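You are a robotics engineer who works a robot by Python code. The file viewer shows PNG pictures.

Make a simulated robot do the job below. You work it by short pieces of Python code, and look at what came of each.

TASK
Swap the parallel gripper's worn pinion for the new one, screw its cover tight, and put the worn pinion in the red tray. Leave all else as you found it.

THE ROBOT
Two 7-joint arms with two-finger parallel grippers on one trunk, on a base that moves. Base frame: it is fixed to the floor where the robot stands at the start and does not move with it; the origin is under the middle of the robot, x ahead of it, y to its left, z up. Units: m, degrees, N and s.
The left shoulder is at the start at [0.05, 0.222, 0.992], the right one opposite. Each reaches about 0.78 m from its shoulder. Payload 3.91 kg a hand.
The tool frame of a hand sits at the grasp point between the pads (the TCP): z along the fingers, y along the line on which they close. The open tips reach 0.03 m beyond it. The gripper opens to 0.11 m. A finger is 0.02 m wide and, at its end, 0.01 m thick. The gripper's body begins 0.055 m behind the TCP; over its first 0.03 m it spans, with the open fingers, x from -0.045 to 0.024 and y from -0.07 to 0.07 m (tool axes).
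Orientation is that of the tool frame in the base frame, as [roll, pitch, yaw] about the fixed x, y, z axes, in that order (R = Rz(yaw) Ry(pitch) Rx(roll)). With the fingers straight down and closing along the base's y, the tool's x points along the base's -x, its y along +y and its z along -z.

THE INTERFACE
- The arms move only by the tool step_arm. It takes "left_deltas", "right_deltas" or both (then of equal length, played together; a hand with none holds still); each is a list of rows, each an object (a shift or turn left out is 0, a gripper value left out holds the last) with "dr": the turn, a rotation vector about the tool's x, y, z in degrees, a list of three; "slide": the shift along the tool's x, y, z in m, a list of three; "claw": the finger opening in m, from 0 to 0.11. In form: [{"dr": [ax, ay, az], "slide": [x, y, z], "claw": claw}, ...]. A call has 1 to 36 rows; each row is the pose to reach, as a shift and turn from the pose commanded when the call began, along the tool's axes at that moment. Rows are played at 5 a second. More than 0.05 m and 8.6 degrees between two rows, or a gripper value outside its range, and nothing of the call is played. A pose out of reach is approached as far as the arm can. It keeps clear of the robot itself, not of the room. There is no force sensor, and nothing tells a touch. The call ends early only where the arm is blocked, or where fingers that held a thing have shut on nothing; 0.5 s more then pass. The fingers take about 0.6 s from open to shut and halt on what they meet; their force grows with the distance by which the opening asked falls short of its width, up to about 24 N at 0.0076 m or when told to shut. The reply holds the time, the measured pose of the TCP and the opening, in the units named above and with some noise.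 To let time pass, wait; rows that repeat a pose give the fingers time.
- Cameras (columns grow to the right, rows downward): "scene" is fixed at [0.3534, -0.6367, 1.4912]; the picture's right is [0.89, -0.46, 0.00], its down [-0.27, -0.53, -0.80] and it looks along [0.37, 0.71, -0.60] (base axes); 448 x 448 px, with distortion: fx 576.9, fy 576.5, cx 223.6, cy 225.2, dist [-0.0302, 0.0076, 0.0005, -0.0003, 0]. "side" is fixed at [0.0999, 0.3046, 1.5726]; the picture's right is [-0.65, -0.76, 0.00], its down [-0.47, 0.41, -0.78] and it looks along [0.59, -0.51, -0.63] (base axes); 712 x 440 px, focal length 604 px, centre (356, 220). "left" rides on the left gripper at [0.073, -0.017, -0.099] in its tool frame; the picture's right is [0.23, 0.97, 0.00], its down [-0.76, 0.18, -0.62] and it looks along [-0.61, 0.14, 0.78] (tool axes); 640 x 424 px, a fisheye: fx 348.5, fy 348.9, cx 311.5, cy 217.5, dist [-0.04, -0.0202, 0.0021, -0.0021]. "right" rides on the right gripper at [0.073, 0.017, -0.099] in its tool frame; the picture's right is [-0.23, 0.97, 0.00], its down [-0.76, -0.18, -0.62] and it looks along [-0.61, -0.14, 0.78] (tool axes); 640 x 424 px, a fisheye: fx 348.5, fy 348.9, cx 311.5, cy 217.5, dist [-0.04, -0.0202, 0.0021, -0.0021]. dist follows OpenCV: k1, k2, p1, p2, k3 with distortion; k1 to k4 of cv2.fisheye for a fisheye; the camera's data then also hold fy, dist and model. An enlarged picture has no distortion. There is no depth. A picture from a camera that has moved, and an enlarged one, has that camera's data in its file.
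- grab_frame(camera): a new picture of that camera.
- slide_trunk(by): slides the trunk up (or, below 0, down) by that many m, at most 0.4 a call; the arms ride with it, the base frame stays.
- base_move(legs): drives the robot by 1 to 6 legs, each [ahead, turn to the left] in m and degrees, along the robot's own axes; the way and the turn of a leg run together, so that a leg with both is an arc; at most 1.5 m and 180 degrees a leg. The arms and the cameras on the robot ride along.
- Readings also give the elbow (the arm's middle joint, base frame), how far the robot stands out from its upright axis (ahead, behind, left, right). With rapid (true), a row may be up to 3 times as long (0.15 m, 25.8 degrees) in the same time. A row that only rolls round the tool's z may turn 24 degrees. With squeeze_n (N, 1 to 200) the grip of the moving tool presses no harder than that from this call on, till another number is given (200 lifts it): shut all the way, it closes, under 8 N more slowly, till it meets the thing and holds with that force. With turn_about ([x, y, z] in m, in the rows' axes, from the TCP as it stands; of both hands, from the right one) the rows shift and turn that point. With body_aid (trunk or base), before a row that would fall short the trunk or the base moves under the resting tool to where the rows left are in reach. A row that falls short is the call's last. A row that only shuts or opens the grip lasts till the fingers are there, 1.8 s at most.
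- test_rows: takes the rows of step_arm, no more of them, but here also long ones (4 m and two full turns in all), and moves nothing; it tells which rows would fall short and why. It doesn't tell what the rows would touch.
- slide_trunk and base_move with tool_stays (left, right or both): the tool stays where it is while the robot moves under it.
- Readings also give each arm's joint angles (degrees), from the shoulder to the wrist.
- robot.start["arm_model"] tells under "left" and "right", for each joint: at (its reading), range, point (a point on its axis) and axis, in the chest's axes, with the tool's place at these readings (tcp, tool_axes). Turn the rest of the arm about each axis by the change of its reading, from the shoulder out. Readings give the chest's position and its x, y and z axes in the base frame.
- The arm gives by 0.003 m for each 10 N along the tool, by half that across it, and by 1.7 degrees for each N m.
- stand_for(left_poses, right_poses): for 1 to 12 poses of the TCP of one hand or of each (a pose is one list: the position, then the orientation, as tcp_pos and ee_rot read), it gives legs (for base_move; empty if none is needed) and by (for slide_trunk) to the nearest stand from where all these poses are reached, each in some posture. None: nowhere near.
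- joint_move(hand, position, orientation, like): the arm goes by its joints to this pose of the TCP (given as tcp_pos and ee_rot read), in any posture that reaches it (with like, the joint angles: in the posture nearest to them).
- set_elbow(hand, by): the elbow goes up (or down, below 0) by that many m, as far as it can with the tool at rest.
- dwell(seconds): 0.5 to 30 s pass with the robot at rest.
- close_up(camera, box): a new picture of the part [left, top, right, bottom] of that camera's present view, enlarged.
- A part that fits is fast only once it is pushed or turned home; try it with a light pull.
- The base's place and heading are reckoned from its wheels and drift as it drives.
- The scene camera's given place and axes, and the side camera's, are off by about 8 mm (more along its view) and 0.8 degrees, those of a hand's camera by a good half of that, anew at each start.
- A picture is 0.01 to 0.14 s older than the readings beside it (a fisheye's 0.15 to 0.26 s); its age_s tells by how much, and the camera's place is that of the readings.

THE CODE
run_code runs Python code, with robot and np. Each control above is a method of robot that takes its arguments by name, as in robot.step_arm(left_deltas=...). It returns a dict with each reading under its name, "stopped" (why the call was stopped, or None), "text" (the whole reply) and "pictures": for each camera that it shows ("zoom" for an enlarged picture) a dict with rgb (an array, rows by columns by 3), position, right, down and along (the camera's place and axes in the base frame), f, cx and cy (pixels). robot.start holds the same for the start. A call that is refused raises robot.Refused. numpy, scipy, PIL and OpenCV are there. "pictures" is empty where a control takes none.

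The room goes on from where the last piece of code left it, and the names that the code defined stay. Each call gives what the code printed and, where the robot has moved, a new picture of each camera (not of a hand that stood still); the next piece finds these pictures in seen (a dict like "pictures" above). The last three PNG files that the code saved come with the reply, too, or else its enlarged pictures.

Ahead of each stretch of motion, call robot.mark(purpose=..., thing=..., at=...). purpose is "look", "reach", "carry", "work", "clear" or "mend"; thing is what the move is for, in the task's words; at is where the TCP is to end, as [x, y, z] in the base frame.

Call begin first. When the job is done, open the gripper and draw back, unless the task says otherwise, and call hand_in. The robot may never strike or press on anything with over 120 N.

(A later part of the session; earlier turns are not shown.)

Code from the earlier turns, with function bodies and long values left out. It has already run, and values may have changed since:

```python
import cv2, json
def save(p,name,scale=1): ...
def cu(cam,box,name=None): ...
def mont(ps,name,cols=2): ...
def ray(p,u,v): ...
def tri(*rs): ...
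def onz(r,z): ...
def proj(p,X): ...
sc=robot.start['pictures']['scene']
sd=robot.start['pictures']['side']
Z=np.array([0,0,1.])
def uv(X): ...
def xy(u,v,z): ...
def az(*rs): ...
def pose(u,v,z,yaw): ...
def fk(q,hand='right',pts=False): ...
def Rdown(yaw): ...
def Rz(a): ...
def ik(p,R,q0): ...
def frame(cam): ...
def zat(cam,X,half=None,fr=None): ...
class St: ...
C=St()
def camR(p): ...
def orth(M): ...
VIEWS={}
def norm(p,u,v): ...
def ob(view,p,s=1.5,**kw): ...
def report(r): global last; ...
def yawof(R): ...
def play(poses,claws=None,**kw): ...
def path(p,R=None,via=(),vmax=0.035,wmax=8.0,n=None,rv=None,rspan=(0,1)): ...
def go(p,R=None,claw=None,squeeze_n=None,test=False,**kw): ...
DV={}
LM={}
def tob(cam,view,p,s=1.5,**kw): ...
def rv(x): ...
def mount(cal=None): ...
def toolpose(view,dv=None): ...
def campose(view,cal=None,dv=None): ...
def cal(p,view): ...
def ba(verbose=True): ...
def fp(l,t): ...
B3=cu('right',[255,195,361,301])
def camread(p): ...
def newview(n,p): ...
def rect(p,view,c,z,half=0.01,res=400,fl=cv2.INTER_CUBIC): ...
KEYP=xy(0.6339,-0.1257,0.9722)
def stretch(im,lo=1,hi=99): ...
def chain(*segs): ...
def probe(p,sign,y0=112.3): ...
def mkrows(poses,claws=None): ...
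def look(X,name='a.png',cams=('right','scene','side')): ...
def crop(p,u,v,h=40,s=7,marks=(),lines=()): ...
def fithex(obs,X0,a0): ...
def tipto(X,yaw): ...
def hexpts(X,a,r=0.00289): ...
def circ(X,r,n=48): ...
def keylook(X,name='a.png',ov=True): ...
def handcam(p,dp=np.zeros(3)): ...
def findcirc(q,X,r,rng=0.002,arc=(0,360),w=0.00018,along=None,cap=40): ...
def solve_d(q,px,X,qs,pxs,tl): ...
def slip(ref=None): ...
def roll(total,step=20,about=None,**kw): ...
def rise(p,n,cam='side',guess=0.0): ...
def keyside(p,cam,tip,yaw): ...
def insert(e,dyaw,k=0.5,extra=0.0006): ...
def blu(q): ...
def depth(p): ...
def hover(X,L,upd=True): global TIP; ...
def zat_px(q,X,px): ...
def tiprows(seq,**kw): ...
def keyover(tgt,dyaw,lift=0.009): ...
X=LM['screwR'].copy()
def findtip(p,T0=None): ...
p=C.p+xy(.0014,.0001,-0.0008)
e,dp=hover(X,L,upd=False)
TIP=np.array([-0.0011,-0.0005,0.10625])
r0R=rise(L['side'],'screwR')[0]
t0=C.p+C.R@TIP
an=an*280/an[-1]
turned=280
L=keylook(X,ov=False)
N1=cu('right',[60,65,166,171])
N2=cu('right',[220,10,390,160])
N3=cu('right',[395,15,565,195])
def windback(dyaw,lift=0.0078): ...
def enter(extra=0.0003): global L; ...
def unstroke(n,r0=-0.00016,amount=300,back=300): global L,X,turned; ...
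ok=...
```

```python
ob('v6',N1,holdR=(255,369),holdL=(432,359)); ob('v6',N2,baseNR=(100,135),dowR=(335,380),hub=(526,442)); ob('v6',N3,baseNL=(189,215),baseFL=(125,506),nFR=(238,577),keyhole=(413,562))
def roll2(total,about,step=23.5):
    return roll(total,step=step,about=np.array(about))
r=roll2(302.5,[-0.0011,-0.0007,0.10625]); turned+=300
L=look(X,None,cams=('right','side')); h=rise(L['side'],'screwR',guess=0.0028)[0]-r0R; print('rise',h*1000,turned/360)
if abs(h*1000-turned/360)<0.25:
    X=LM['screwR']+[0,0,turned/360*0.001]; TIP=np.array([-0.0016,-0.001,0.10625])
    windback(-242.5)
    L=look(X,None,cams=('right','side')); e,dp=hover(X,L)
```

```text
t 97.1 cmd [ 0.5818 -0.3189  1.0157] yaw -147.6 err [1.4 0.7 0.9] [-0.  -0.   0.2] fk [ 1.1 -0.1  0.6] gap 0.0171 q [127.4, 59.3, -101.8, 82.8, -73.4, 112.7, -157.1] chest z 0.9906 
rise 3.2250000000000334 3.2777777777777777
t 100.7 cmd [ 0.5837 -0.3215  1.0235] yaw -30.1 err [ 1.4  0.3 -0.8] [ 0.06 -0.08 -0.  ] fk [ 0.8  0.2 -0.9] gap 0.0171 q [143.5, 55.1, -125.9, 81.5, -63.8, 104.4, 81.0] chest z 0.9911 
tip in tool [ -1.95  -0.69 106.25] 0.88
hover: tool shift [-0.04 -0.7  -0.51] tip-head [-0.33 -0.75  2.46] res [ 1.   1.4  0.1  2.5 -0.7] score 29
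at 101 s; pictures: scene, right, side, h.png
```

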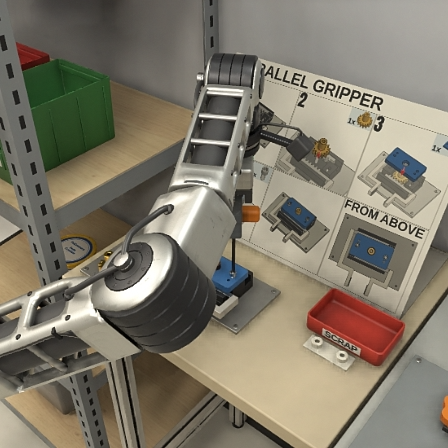

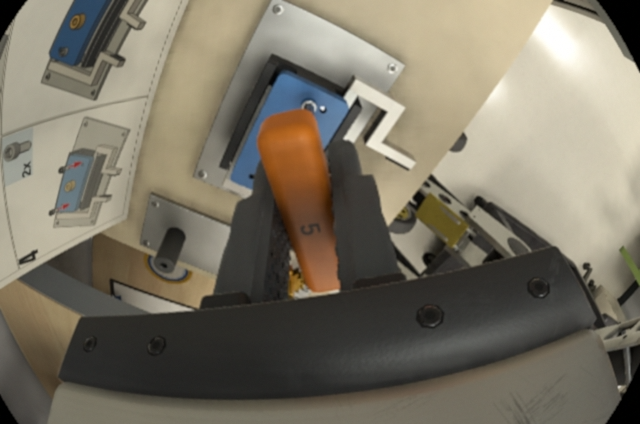

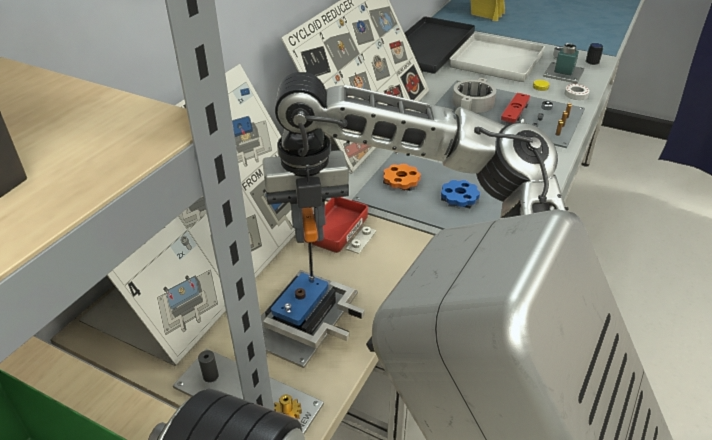

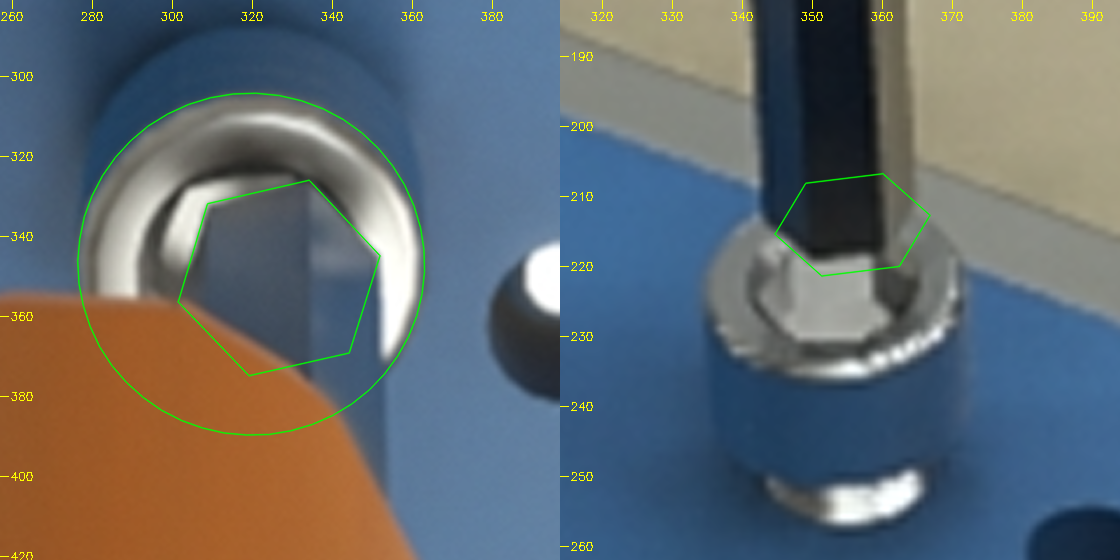

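```python
insert(e,0,k=0.75,extra=0.0003)
L=look(X,None,cams=('right',)); dd=depth(L['right'])
if dd>0.0017:
    r=roll2(242.5,[-0.0013,-0.0006,0.10625]); turned+=240
L=keylook(X,ov=False); h=rise(L['side'],'screwR',guess=0.003)[0]-r0R; print('rise',h*1000,turned/360)
ba()
```

```text
t 101.8 cmd [ 0.584  -0.3209  1.0165] yaw -30.1 err [ 1.4  0.5 -0.3] [ 0.18 -0.24  0.2 ] fk [ 0.1  0.1 -0.7] gap 0.0171 q [143.1, 55.8, -126.0, 82.6, -64.1, 103.6, 81.3] chest z 0.9911 
depth in socket mm 2.61  side miss 0.02  score 29
t 104.8 cmd [ 0.5823 -0.3192  1.0165] yaw -147.6 err [0.1 1.1 1.4] [-0.2  -0.04  0.2 ] fk [0.6 0.2 0.3] gap 0.0171 q [129.6, 59.0, -105.0, 82.8, -72.3, 111.6, -157.5] chest z 0.9909 
cam-derived err [1.  1.1 1.7] [-0.16 -0.12  0.16]
rise 3.893750000000029 3.9444444444444446
rms 0.56 []
scene [ 5.27 -2.05 -8.21] [-0.48 -0.18  0.58] +- [3.7 2.7 3.4] [0.21 0.23 0.12]
side [-0.1  -1.79 -5.14] [ 0.12 -0.64 -0.42] +- [2.6 2.1 2.7] [0.14 0.16 0.15]
mount [-2.57 -1.18  4.64] [0.22 0.32 0.06] +- [0.3 0.3 1.1] [0.09 0.1  0.1 ]
v1 [ 0.71  0.85 -0.24] [-0.03  0.01  0.06]
v2 [ 0.01 -0.03 -0.04] [-0.03 -0.    0.02]
v3 [-0.27 -0.17  0.16] [-0.    0.03  0.06]
v4 [ 0.39 -0.15 -0.39] [-0.05 -0.04  0.23]
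v5 [-0.24 -0.35  0.13] [ 0.12 -0.02 -2.2 ]
v6 [-0.55  0.1   0.45] [ 0.01  0.03 -0.22]
baseFL [ 629.49 -207.79  866.21] +- [0.5 0.4 1.2]
baseFR [ 631.38 -361.61  866.19] +- [0.5 0.5 1.2]
baseNL [ 536.   -208.88  866.2 ] +- [0.4 0.4 1.2]
baseNR [ 538.16 -362.72  866.2 ] +- [0.6 0.6 1.2]
dowL [ 593.91 -251.13  905.32] +- [0.3 0.3 1.2]
dowR [ 573.56 -319.28  905.32] +- [0.4 0.4 1.2]
holdL [ 585.96 -470.14  870.73] +- [0.8 0.7 1.3]
holdR [ 586.47 -509.92  870.73] +- [0.8 0.8 1.3]
hub [ 583.64 -285.27  913.72] +- [0.4 0.4 1.2]
key5 [ 634.04 -124.81  980.78] +- [0.5 0.4 1.2]
keyhole [ 633.88 -124.93  908.81] +- [0.5 0.5 1.3]
nFL [663.58 -95.32 866.5 ] +- [0.4 0.4 1.2]
nFR [ 664.07 -154.09  866.49] +- [0.4 0.4 1.2]
nNL [480.07 -96.9  866.48] +- [0.5 0.5 1.2]
nNR [ 480.65 -155.79  866.48] +- [0.4 0.4 1.2]
newp [ 507.17 -126.18  895.12] +- [0.4 0.4 1.2]
screwL [ 583.47 -251.26  911.03] +- [0.3 0.3 1.2]
screwR [ 584.04 -319.13  911.01] +- [0.4 0.4 1.2]
tool mF [  9.62 -55.18  29.38] +- [0.2 0.3 1. ]
tool mB [ -9.62 -55.21  29.36] +- [0.2 0.3 1. ]
tool pF [ 9.62 55.09 29.39] +- [0.2 0.2 1. ]
tool pB [-9.61 55.12 29.39] +- [0.2 0.2 1. ]
tool pF2 [ 9.66 25.02 29.48] +- [0.3 0.2 1.1]
tool pB2 [-9.64 24.9  29.41] +- [0.3 0.3 1.1]
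at 105 s; pictures: scene, right, side, a.png
```

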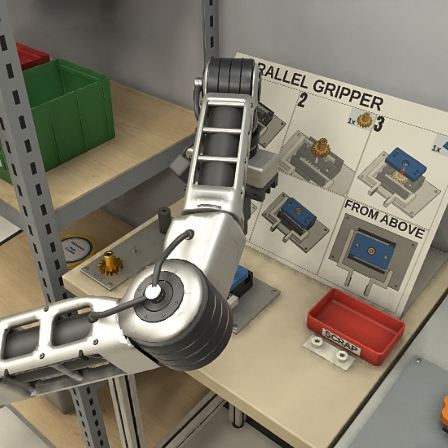

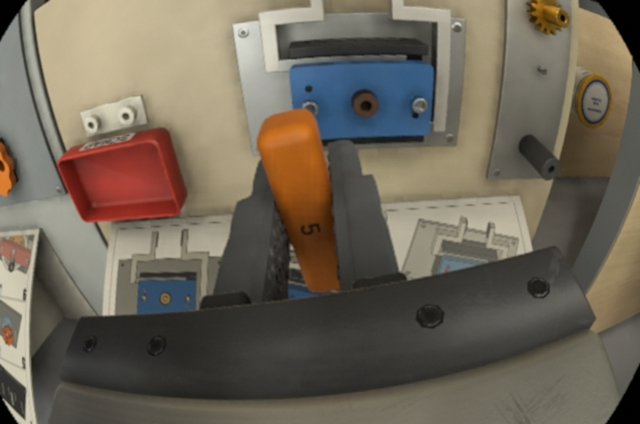

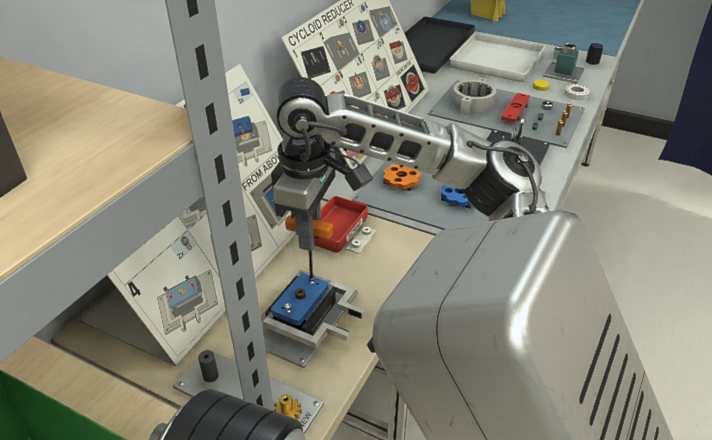

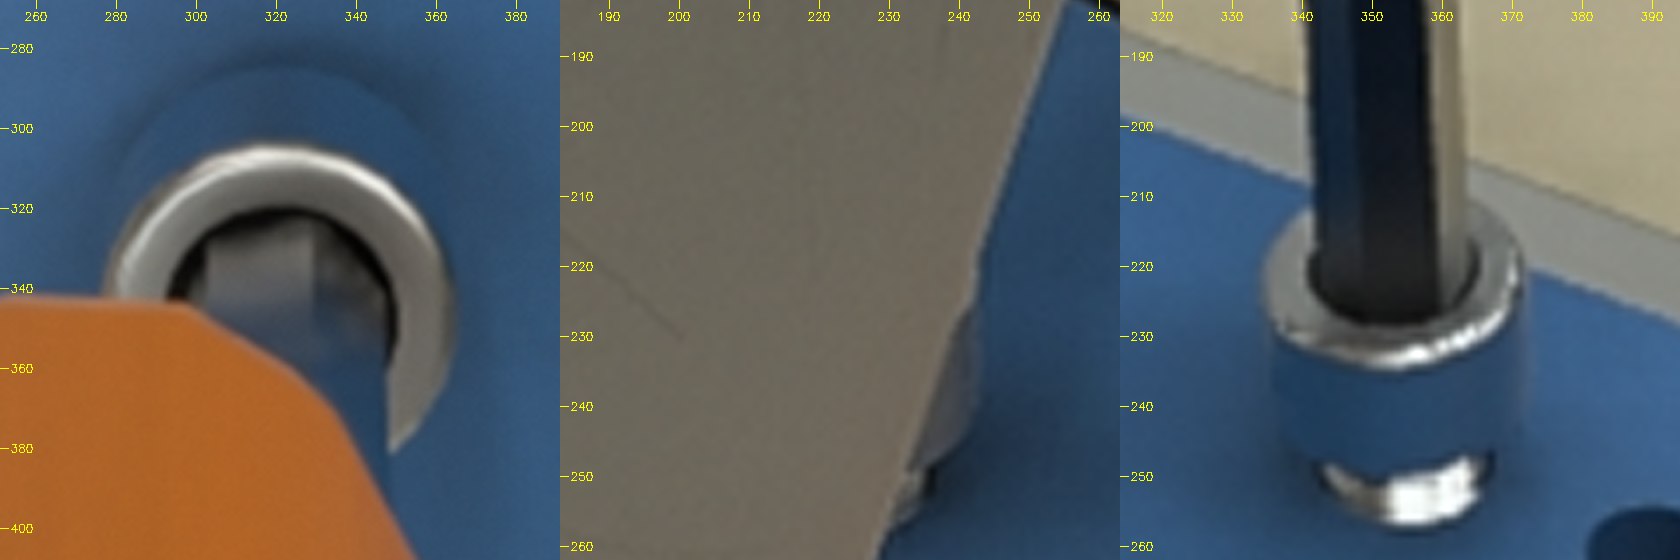

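```python
for it in range(3):
    for v in ('v4','v5','v6'):   # these were taken just after a roll: the fisheye picture lags, so let their yaw float
        p,R=VIEWS[v]; VIEWS[v]=(p,rv([0,0,DV[v][5]])@R); DV[v]=DV[v].copy(); DV[v][5]=0
    ba(it==2)
X=LM['screwR']+[0,0,turned/360*0.001]; TIP=np.array([-0.0017,-0.0007,0.10625])
windback(-122.5)
L=look(X,None,cams=('right','side')); e,dp=hover(X,L)
```

```text
rms 0.5 []
rms 0.47 []
rms 0.46 []
scene [ 4.15 -1.58 -8.26] [-0.47 -0.11  0.59] +- [3.6 2.7 3.3] [0.21 0.23 0.12]
side [ 0.62 -1.1  -4.51] [ 0.09 -0.57 -0.44] +- [2.6 2.1 2.7] [0.14 0.16 0.15]
mount [-2.55 -1.13  4.68] [0.2  0.31 0.04] +- [0.3 0.3 1.1] [0.08 0.09 0.1 ]
v1 [ 0.63  0.86 -0.21] [-0.03  0.01  0.04]
v2 [ 0.03 -0.06 -0.05] [-0.02 -0.01  0.01]
v3 [-0.24 -0.19  0.21] [-0.01  0.02  0.06]
v4 [ 0.33 -0.2  -0.45] [-0.04 -0.04  0.01]
v5 [-0.1  -0.3   0.12] [ 0.11 -0.02 -0.04]
v6 [-0.64  0.16  0.45] [-0.    0.03 -0.04]
baseFL [ 629.64 -207.93  866.18] +- [0.5 0.4 1.2]
baseFR [ 631.34 -361.65  866.18] +- [0.5 0.5 1.2]
baseNL [ 536.08 -208.91  866.18] +- [0.4 0.4 1.2]
baseNR [ 537.97 -362.59  866.18] +- [0.5 0.6 1.2]
dowL [ 593.86 -251.17  905.32] +- [0.3 0.3 1.2]
dowR [ 573.53 -319.27  905.31] +- [0.4 0.4 1.2]
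holdL [ 585.52 -470.14  870.86] +- [0.7 0.7 1.3]
holdR [ 585.94 -509.94  870.86] +- [0.8 0.8 1.3]
hub [ 583.65 -285.28  913.74] +- [0.4 0.3 1.2]
key5 [ 634.09 -124.86  980.74] +- [0.5 0.4 1.2]
keyhole [ 634.25 -125.01  908.5 ] +- [0.5 0.5 1.3]
nFL [663.59 -95.39 866.46] +- [0.4 0.4 1.2]
nFR [ 664.12 -154.21  866.44] +- [0.4 0.4 1.2]
nNL [480.   -96.99 866.44] +- [0.5 0.5 1.2]
nNR [ 480.59 -155.88  866.44] +- [0.4 0.4 1.2]
newp [ 507.12 -126.25  895.09] +- [0.4 0.4 1.2]
screwL [ 583.42 -251.31  911.03] +- [0.3 0.3 1.2]
screwR [ 584.02 -319.14  911.  ] +- [0.4 0.4 1.2]
tool mF [  9.62 -55.17  29.38] +- [0.2 0.3 1. ]
tool mB [ -9.62 -55.2   29.36] +- [0.2 0.3 1. ]
tool pF [ 9.63 55.09 29.4 ] +- [0.2 0.2 1. ]
tool pB [-9.61 55.12 29.39] +- [0.2 0.2 1. ]
tool pF2 [ 9.67 25.03 29.48] +- [0.3 0.2 1. ]
tool pB2 [-9.64 24.91 29.42] +- [0.3 0.3 1. ]
t 107.3 cmd [ 0.5854 -0.3183  1.0243] yaw 89.9 err [ 0.9  1.9 -0.4] [-0.26 -0.11  0.1 ] fk [ 0.5  1.1 -2.1] gap 0.0171 q [139.4, 55.7, -119.7, 81.4, -66.4, 106.6, -37.4] chest z 0.9908 
tip in tool [ -1.88  -0.56 106.25] 0.92
hover: tool shift [ 1.17  1.22 -0.36] tip-head [1.55 0.03 2.79] res [-0.1 -0.2  0.1 -0.3 -0.5] score 31
at 107 s; pictures: scene, right, side, h.png
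```

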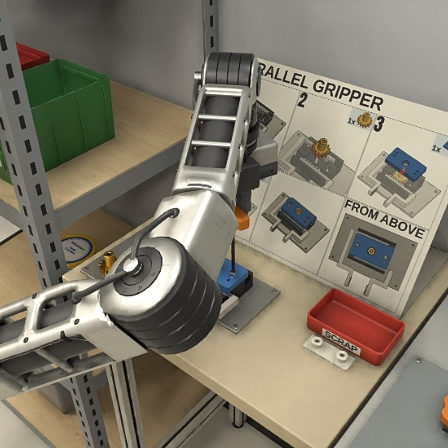

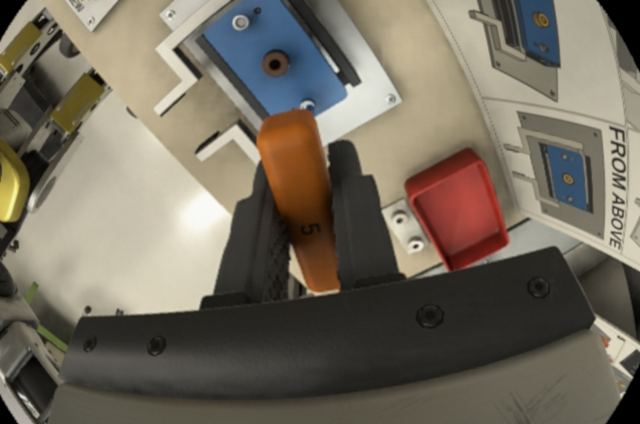

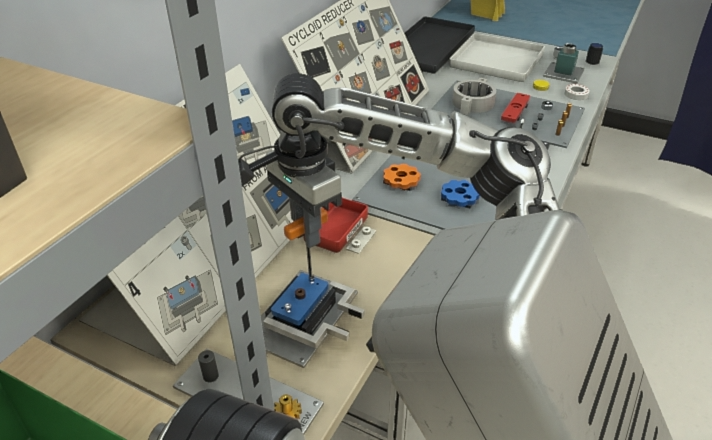

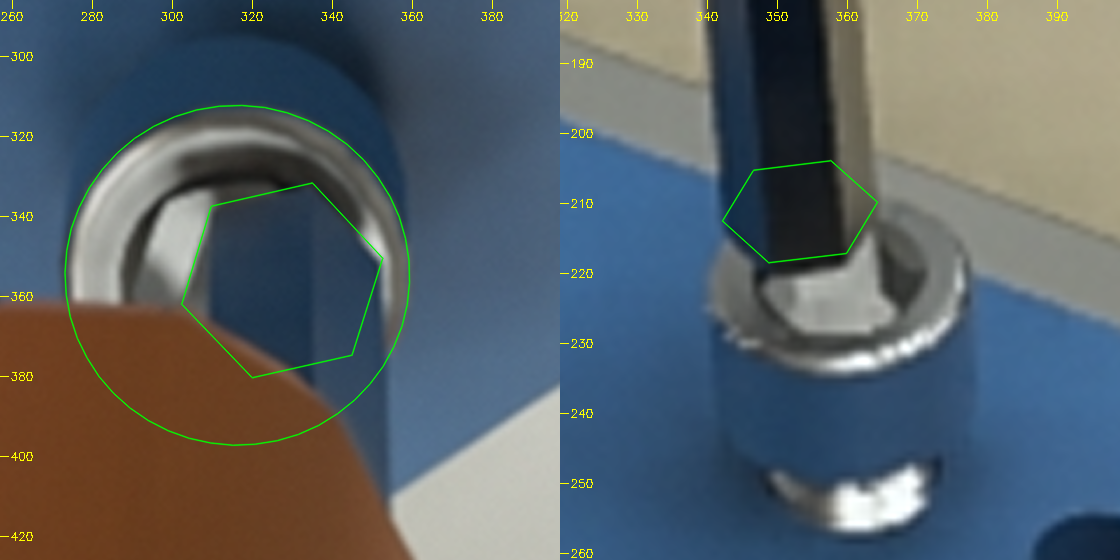

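```python
def insert(e,dyaw,k=0.5,extra=0.0006):
    tip=C.p+C.R@TIP; R=Rz(dyaw)@C.R; p0=tip-k*np.array([e[0],e[1],0])-R@TIP
    zend=X[2]-0.0037-extra+TIP[2]
    fr=[0.08,0.3,0.6,0.85,1] if np.hypot(e[0],e[1])<0.0008 else [0.02,0.12,0.3,0.6,0.85,1]
    return play([(np.array([p0[0],p0[1],C.p[2]+(zend-C.p[2])*f]),R) for f in fr])
h0=rise(L['side'],'screwR',guess=0.0035)[0]
insert(e,0,k=0.85,extra=0.0003)
L=look(X,None,cams=('right',)); dd=depth(L['right'])
if dd>0.0017:
    r=roll2(122.5,[-0.0015,-0.0006,0.10625]); turned+=120
L=keylook(X,ov=False); h=rise(L['side'],'screwR',guess=0.0035)[0]; print('change',(h-h0)*1000,turned/360)
```

```text
t 108.7 cmd [ 0.5841 -0.3183  1.0172] yaw 89.9 err [0.4 1.2 0. ] [-0.35 -0.07  0.2 ] fk [ 0.7  0.9 -0.3] gap 0.0171 q [139.1, 56.4, -119.7, 82.5, -66.7, 106.1, -37.2] chest z 0.9909 
depth in socket mm 3.01  side miss 0.06  score 31
t 110.5 cmd [ 0.5814 -0.3191  1.0172] yaw -147.6 err [ 1.1 -0.5  0.9] [ 0.04 -0.2   0.3 ] fk [1.3 0.7 0.3] gap 0.0171 q [132.2, 59.0, -108.6, 83.2, -70.9, 110.1, -158.0] chest z 0.9918 
cam-derived err [0.5 0.9 1.3] [ 0.11 -0.29  0.26]
change -0.3750000000000142 4.277777777777778
at 110 s; pictures: scene, right, side, a.png
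```

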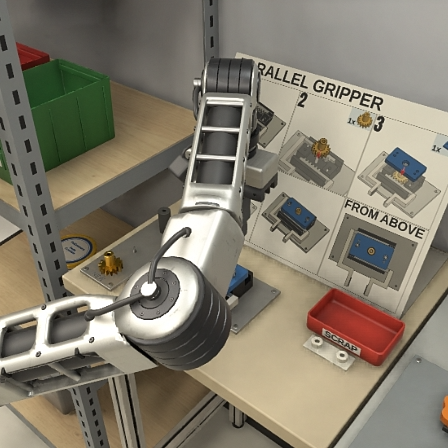

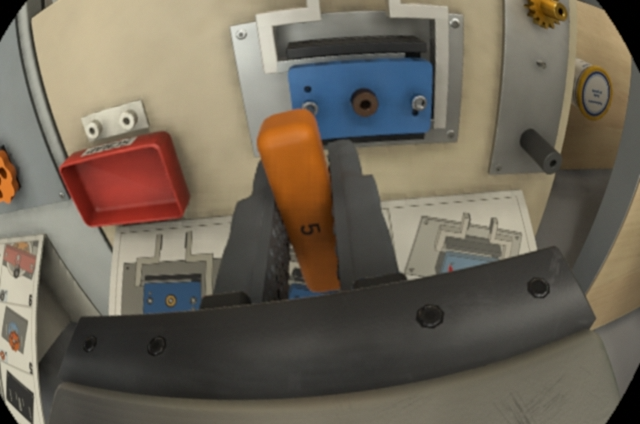

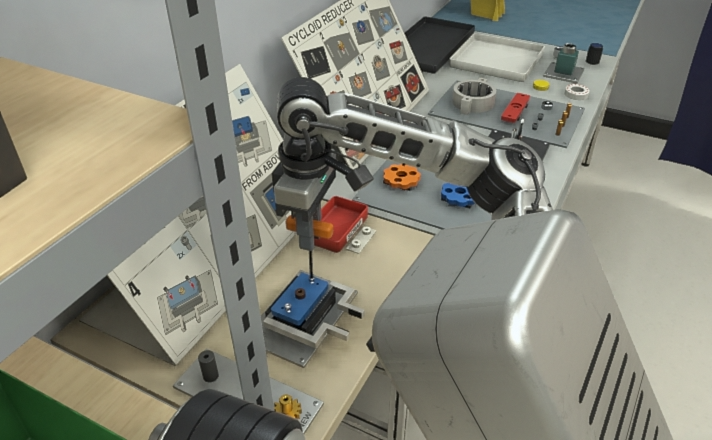

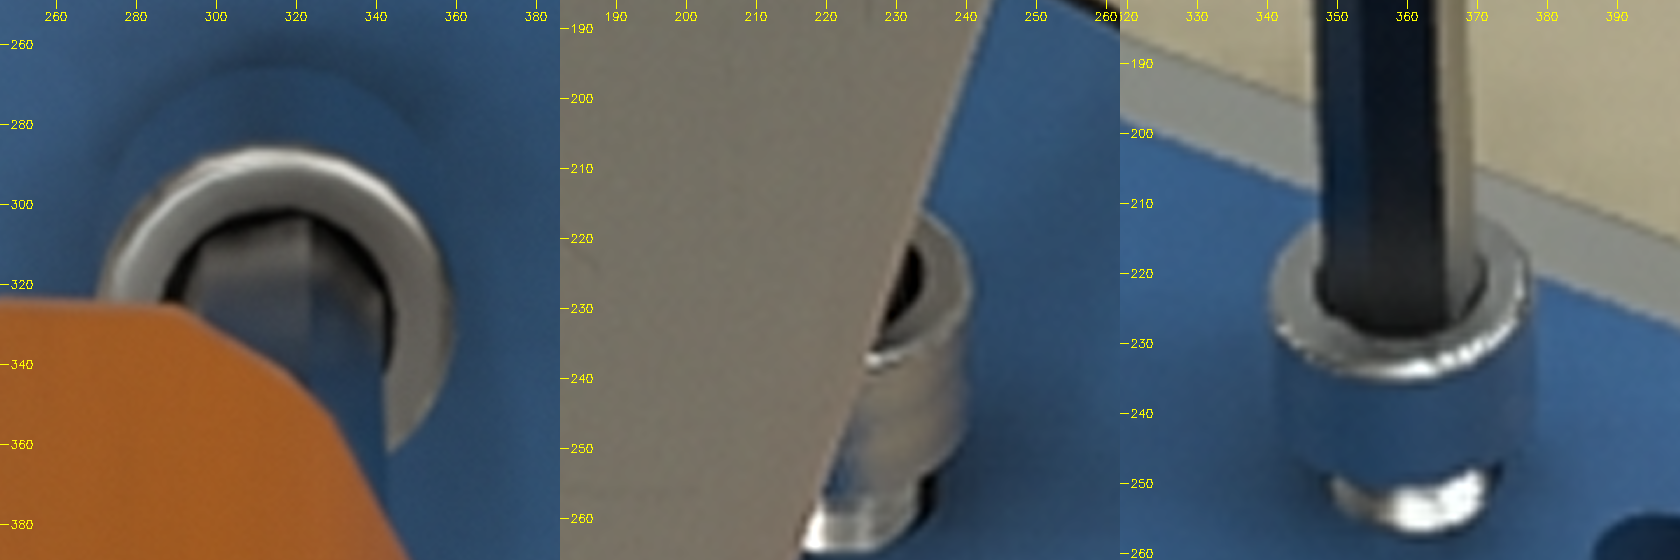

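```python
TIP=np.array([-0.0018,-0.0006,0.10625])
ax=TIP-np.array([-0.0003,-0.0001,0]); ax/=np.linalg.norm(ax)
Rk=Rdown(112.5)@rv(np.cross(ax,Z)); print(Rk@ax)
X=LM['keyhole'].copy(); tgt=X+[0,0,0.004]-Rk@TIP
robot.mark(purpose="carry",thing="hex key back into its holder",at=[float(x) for x in KEYP])
up=[(C.p+[0,0,z],C.R) for z in (0.002,0.006,0.012)]
p0=C.p.copy(); C.p=up[-1][0]; ps=path(tgt,Rk,via=[C.p+[0,0,0.025],tgt+[0,0,0.035]]); C.p=p0
r=play(up+ps+[ps[-1]])
L=look(X,'b.png'); T,st=findtip(L['right']); print(T,st)
qt=cal(L['right'],'tool'); q=handcam(L['right']); tip=C.p+q['toolR']@TIP
def bright(p,g=0.55):
    o=dict(p); o['rgb']=(255*(np.asarray(p['rgb'])/255.)**g).astype(np.uint8); return o
ims=[crop(bright(L['right']),*proj(qt,TIP)[0],70,4,lines=[proj(qt,hexpts(TIP,30)),proj(q,circ(X,0.0035))])]
for c in ('scene','side'):
    qs=cal(L[c],c); ims.append(crop(bright(L[c]),*proj(qs,X)[0],40,7,lines=[proj(qs,hexpts(tip,142.5))]))
mont(ims,'a.png',3)
```

```text
[ 0. -0. -1.]
t 114.5 cmd [ 0.6343 -0.1247  1.0188] yaw 112.5 err [1.4 1.  0.5] [-0.01 -0.13 -0.2 ] fk [ 1.3  0.9 -0.2] gap 0.0171 q [129.5, 26.3, -117.3, 66.6, -55.0, 96.7, -47.8] chest z 0.9917 
[-0.0019 -0.0006  0.1062] 0.6256623680914535
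at 115 s; pictures: scene, right, side, b.png, a.png
```

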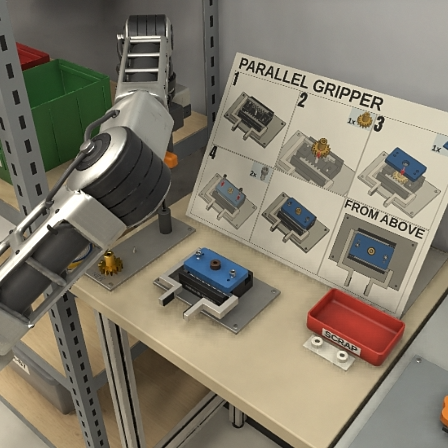

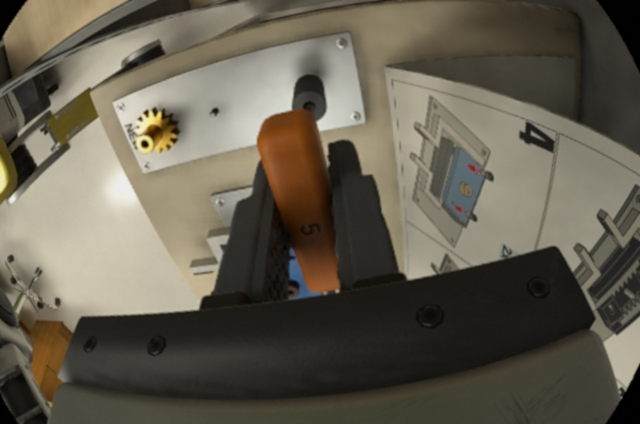

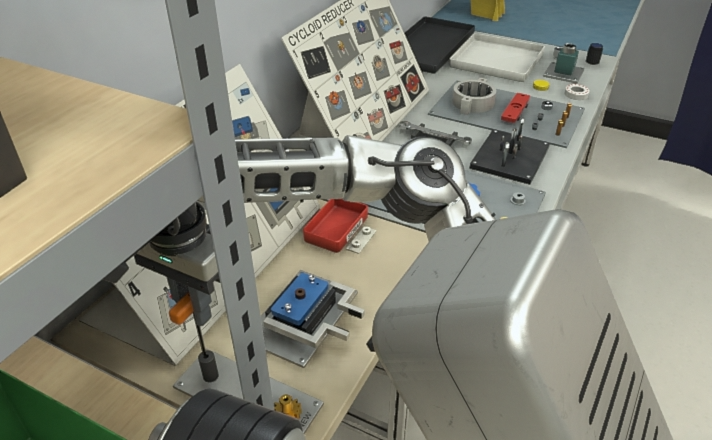

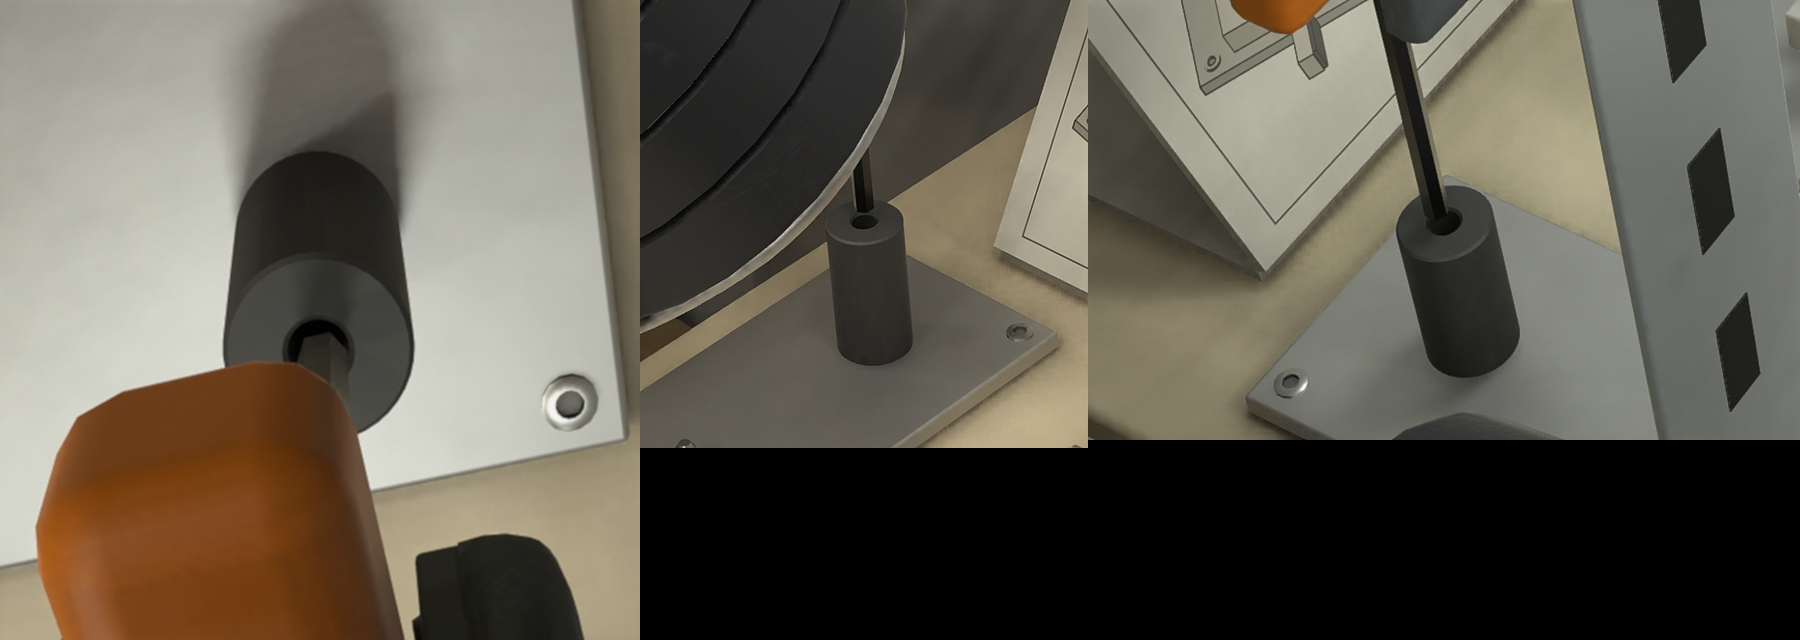

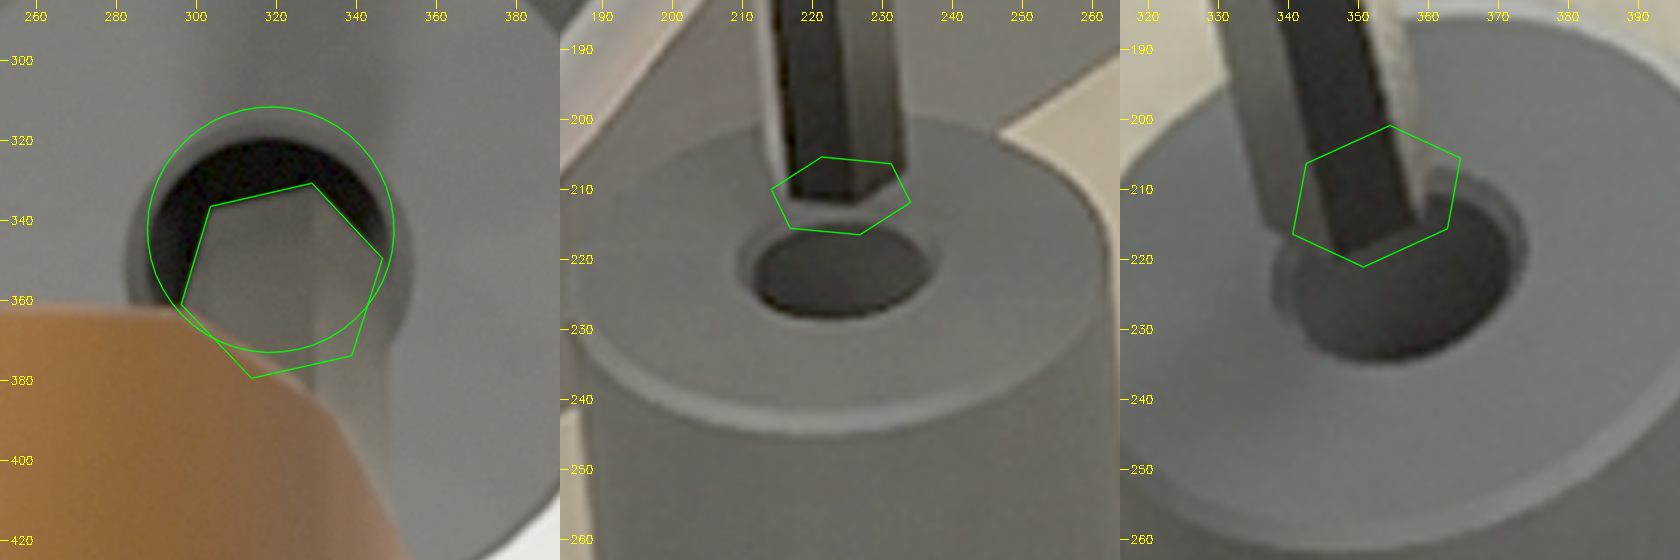

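```python
qa=cal(L['scene'],'scene');qb=cal(L['side'],'side')
tp,_=tri(ray(qa,*(proj(qa,tip)[0]+[-.5,-4])),ray(qb,*(proj(qb,tip)[0]+[-3.3,-1.5]))); hl,_=tri(ray(qa,223.6,220.5),ray(qb,356,222.5))
e=tp-hl; print(uv(e)*1000,uv(hl)*1000)
p0=C.p-np.array([e[0],e[1],0])*0.9
zs=[1.018,1.016,1.013,1.009,1.002,0.993,0.984,0.977,0.974,0.9724]
r=play([(np.array([p0[0],p0[1],z]),C.R) for z in zs])
g=slip(); L=look(X+[0,0,0.02],'a.png')
```

```text
[0.7769 0.2443 4.3089] [ 634.127  -124.844   909.1052]
t 116.8 cmd [ 0.6337 -0.1249  0.9724] yaw 112.5 err [0.4 1.9 0. ] [-0.11 -0.13 -0.  ] fk [ 1.3  1.9 -0.4] gap 0.0171 q [126.4, 29.1, -118.1, 73.6, -57.6, 90.7, -44.9] chest z 0.9917 
label shift px 0 1 0.97
at 117 s; pictures: scene, right, side, a.png
```

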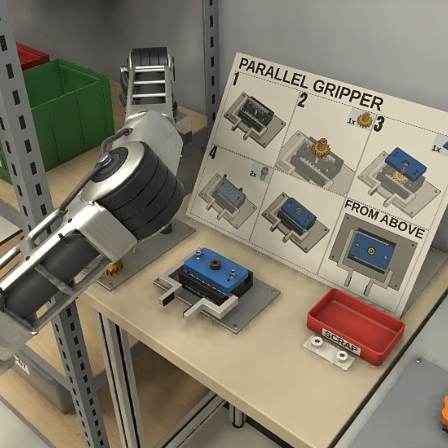

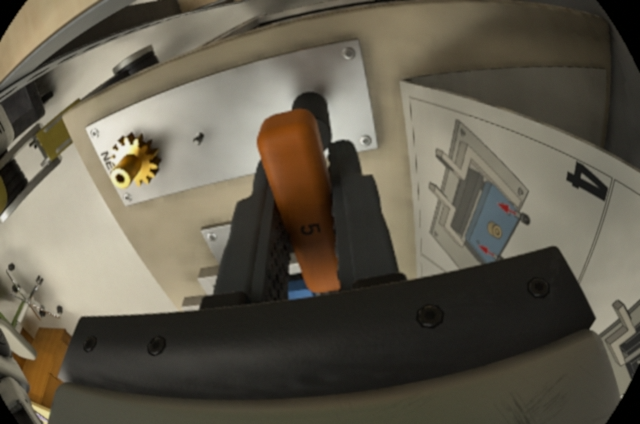

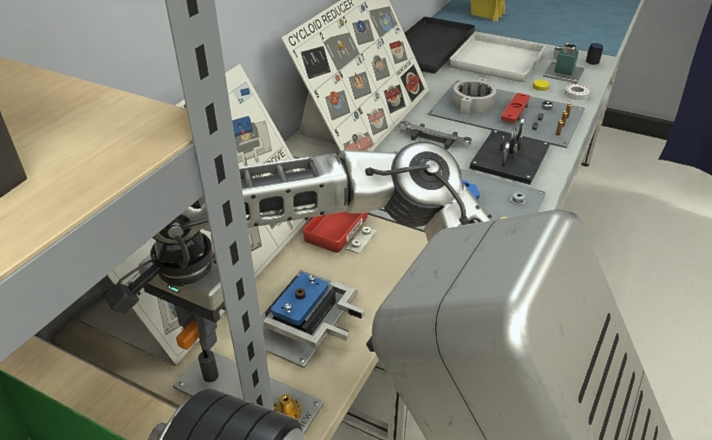

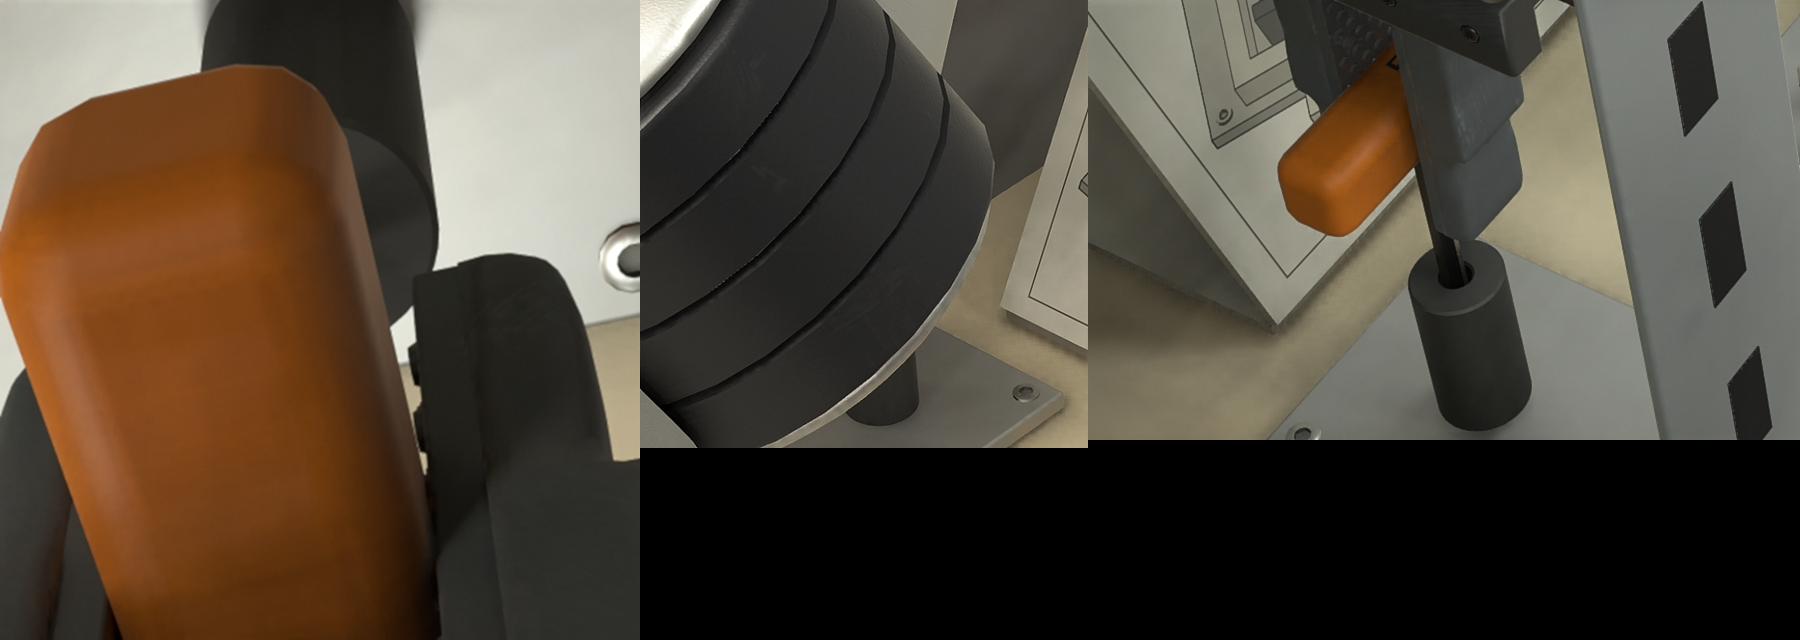

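```python
SA=zat('scene',LM['hub']-[0,0,.008],fr=cal(sc,'scene')); DA=zat('side',LM['hub']-[0,0,.008],fr=cal(sd,'side'))
mont([cv2.resize(np.asarray(SA['rgb']),None,fx=2,fy=2,interpolation=cv2.INTER_CUBIC),cv2.resize(np.asarray(DA['rgb'])[:,100:600],None,fx=2,fy=2,interpolation=cv2.INTER_CUBIC)],'a.png',2)
def grid(im,half,step=0.01):
    im=im.copy(); n=im.shape[0]
    for g in np.arange(-int(half/step),int(half/step)+1)*step:
        k=int(round((n-1)/2+g/half*n/2)); 
        for a in range(0,n,12): im[a:a+2,min(k,n-1)]=(255,255,0); im[min(k,n-1),a:a+2]=(255,255,0)
    return im
CC=(LM['screwL']+LM['screwR'])/2; print(uv(CC))
mont([grid(rect(p,v,uv(CC),0.9053,half=0.06,res=600),0.06) for p,v in ((SA,'scene'),(DA,'side'),(B3,'v2'))],'b.png',3)
```

```text
[ 0.5837 -0.2852  0.911 ]
at 117 s; pictures: a.png, b.png
```

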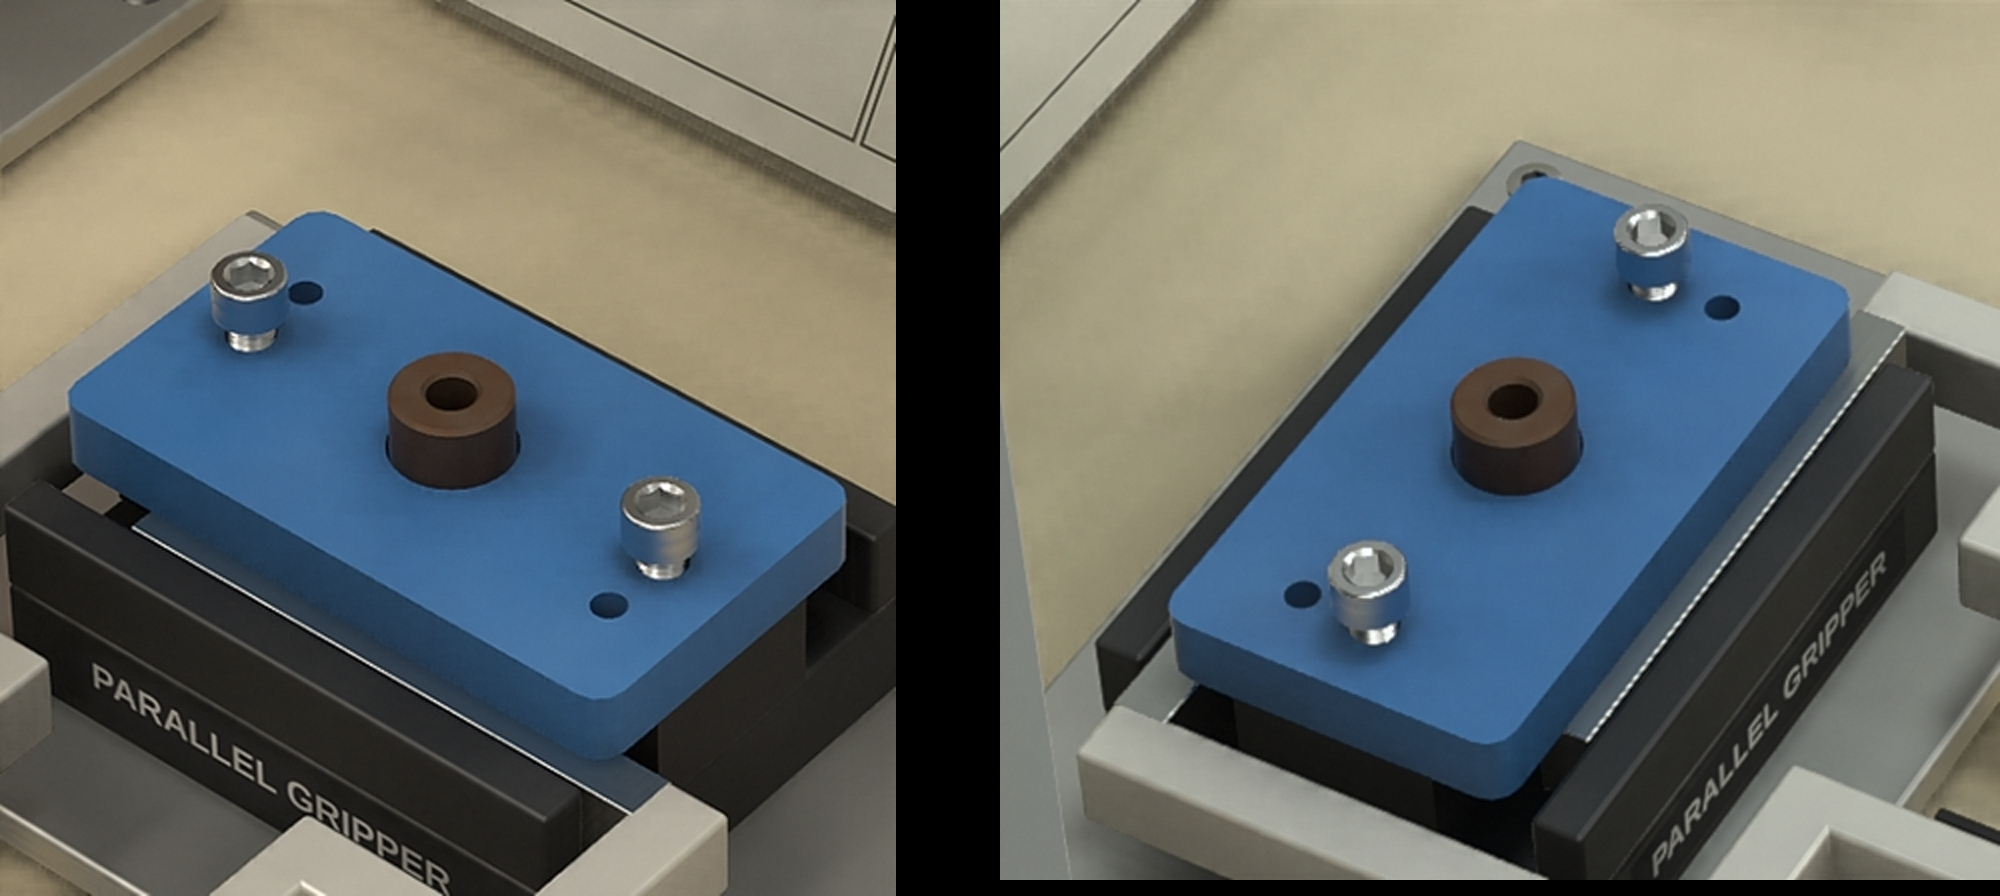

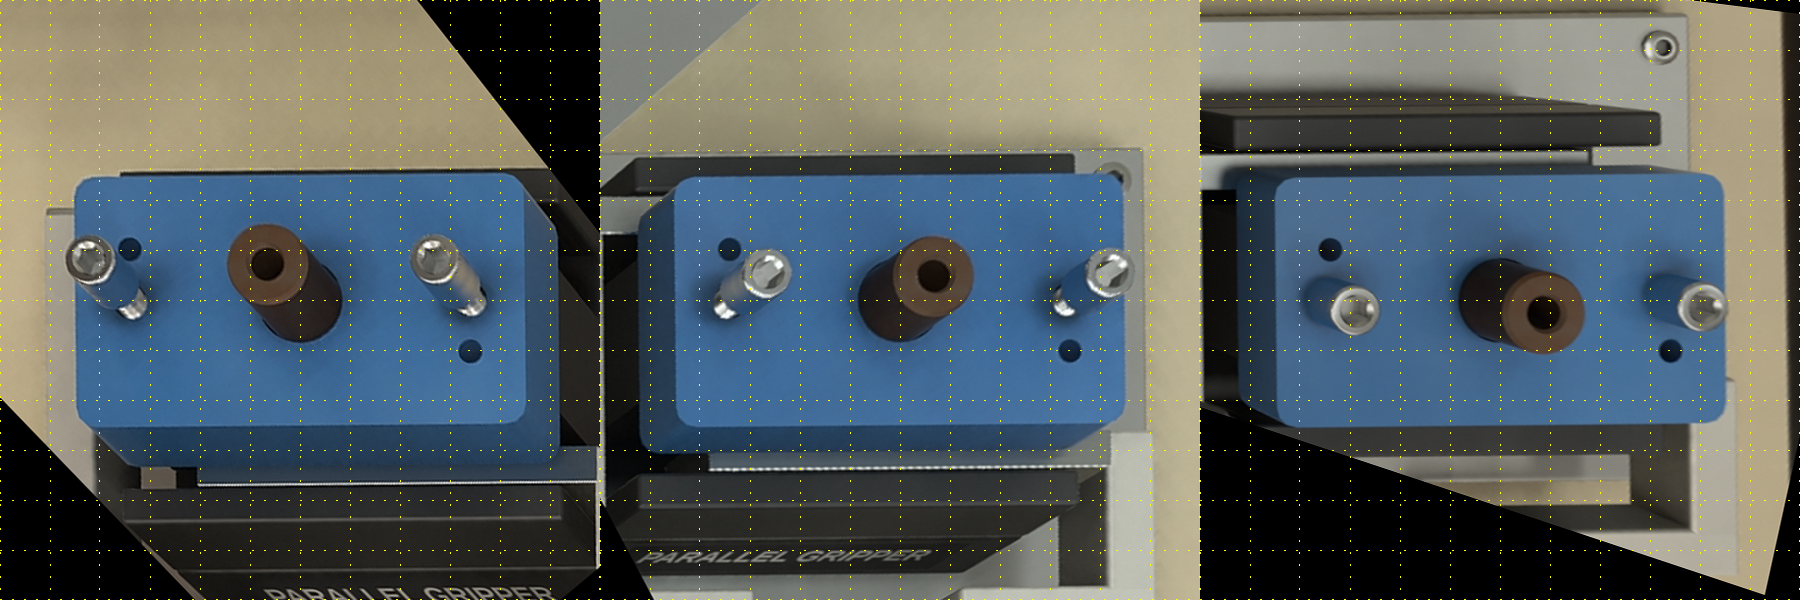

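```python
robot.mark(purpose="clear",thing="hex key",at=[float(x) for x in C.p])
r=play([(C.p,C.R)],[0.07])
COVP=np.array([CC[0],CC[1],0.9268]); RCOV=Rdown(112.5)
robot.mark(purpose="reach",thing="cover",at=[float(x) for x in COVP])
ps=path(COVP+xy(-.0005,-.0005,0.018),RCOV,via=[C.p+xy(0,-0.09,0.025),COVP+[0,0,0.06]])
r=play(ps+[ps[-1]])
L=look(LM['hub'],'a.png')
O1=cu('right',[235,45,385,200]); O2=cu('scene',[130,150,210,240]); O3=cu('side',[165,295,245,390]); mont([O1,O2,O3],'b.png',3)
```

```text
t 117.5 cmd [ 0.6337 -0.1249  0.9724] yaw 112.5 err [ 0.4  1.9 -0.1] [-0.11 -0.13 -0.  ] fk [ 1.2  1.9 -0.4] gap 0.0699 q [126.4, 29.1, -118.1, 73.6, -57.6, 90.7, -44.9] chest z 0.9917 
t 119.3 cmd [ 0.5832 -0.2857  0.9448] yaw 112.5 err [-0.1  1.6  0.6] [0.3 0.  0.1] fk [-0.1  0.4 -0.6] gap 0.0699 q [135.5, 57.8, -125.1, 93.2, -67.0, 93.9, -53.0] chest z 0.9916
at 119 s; pictures: scene, right, side, a.png
```

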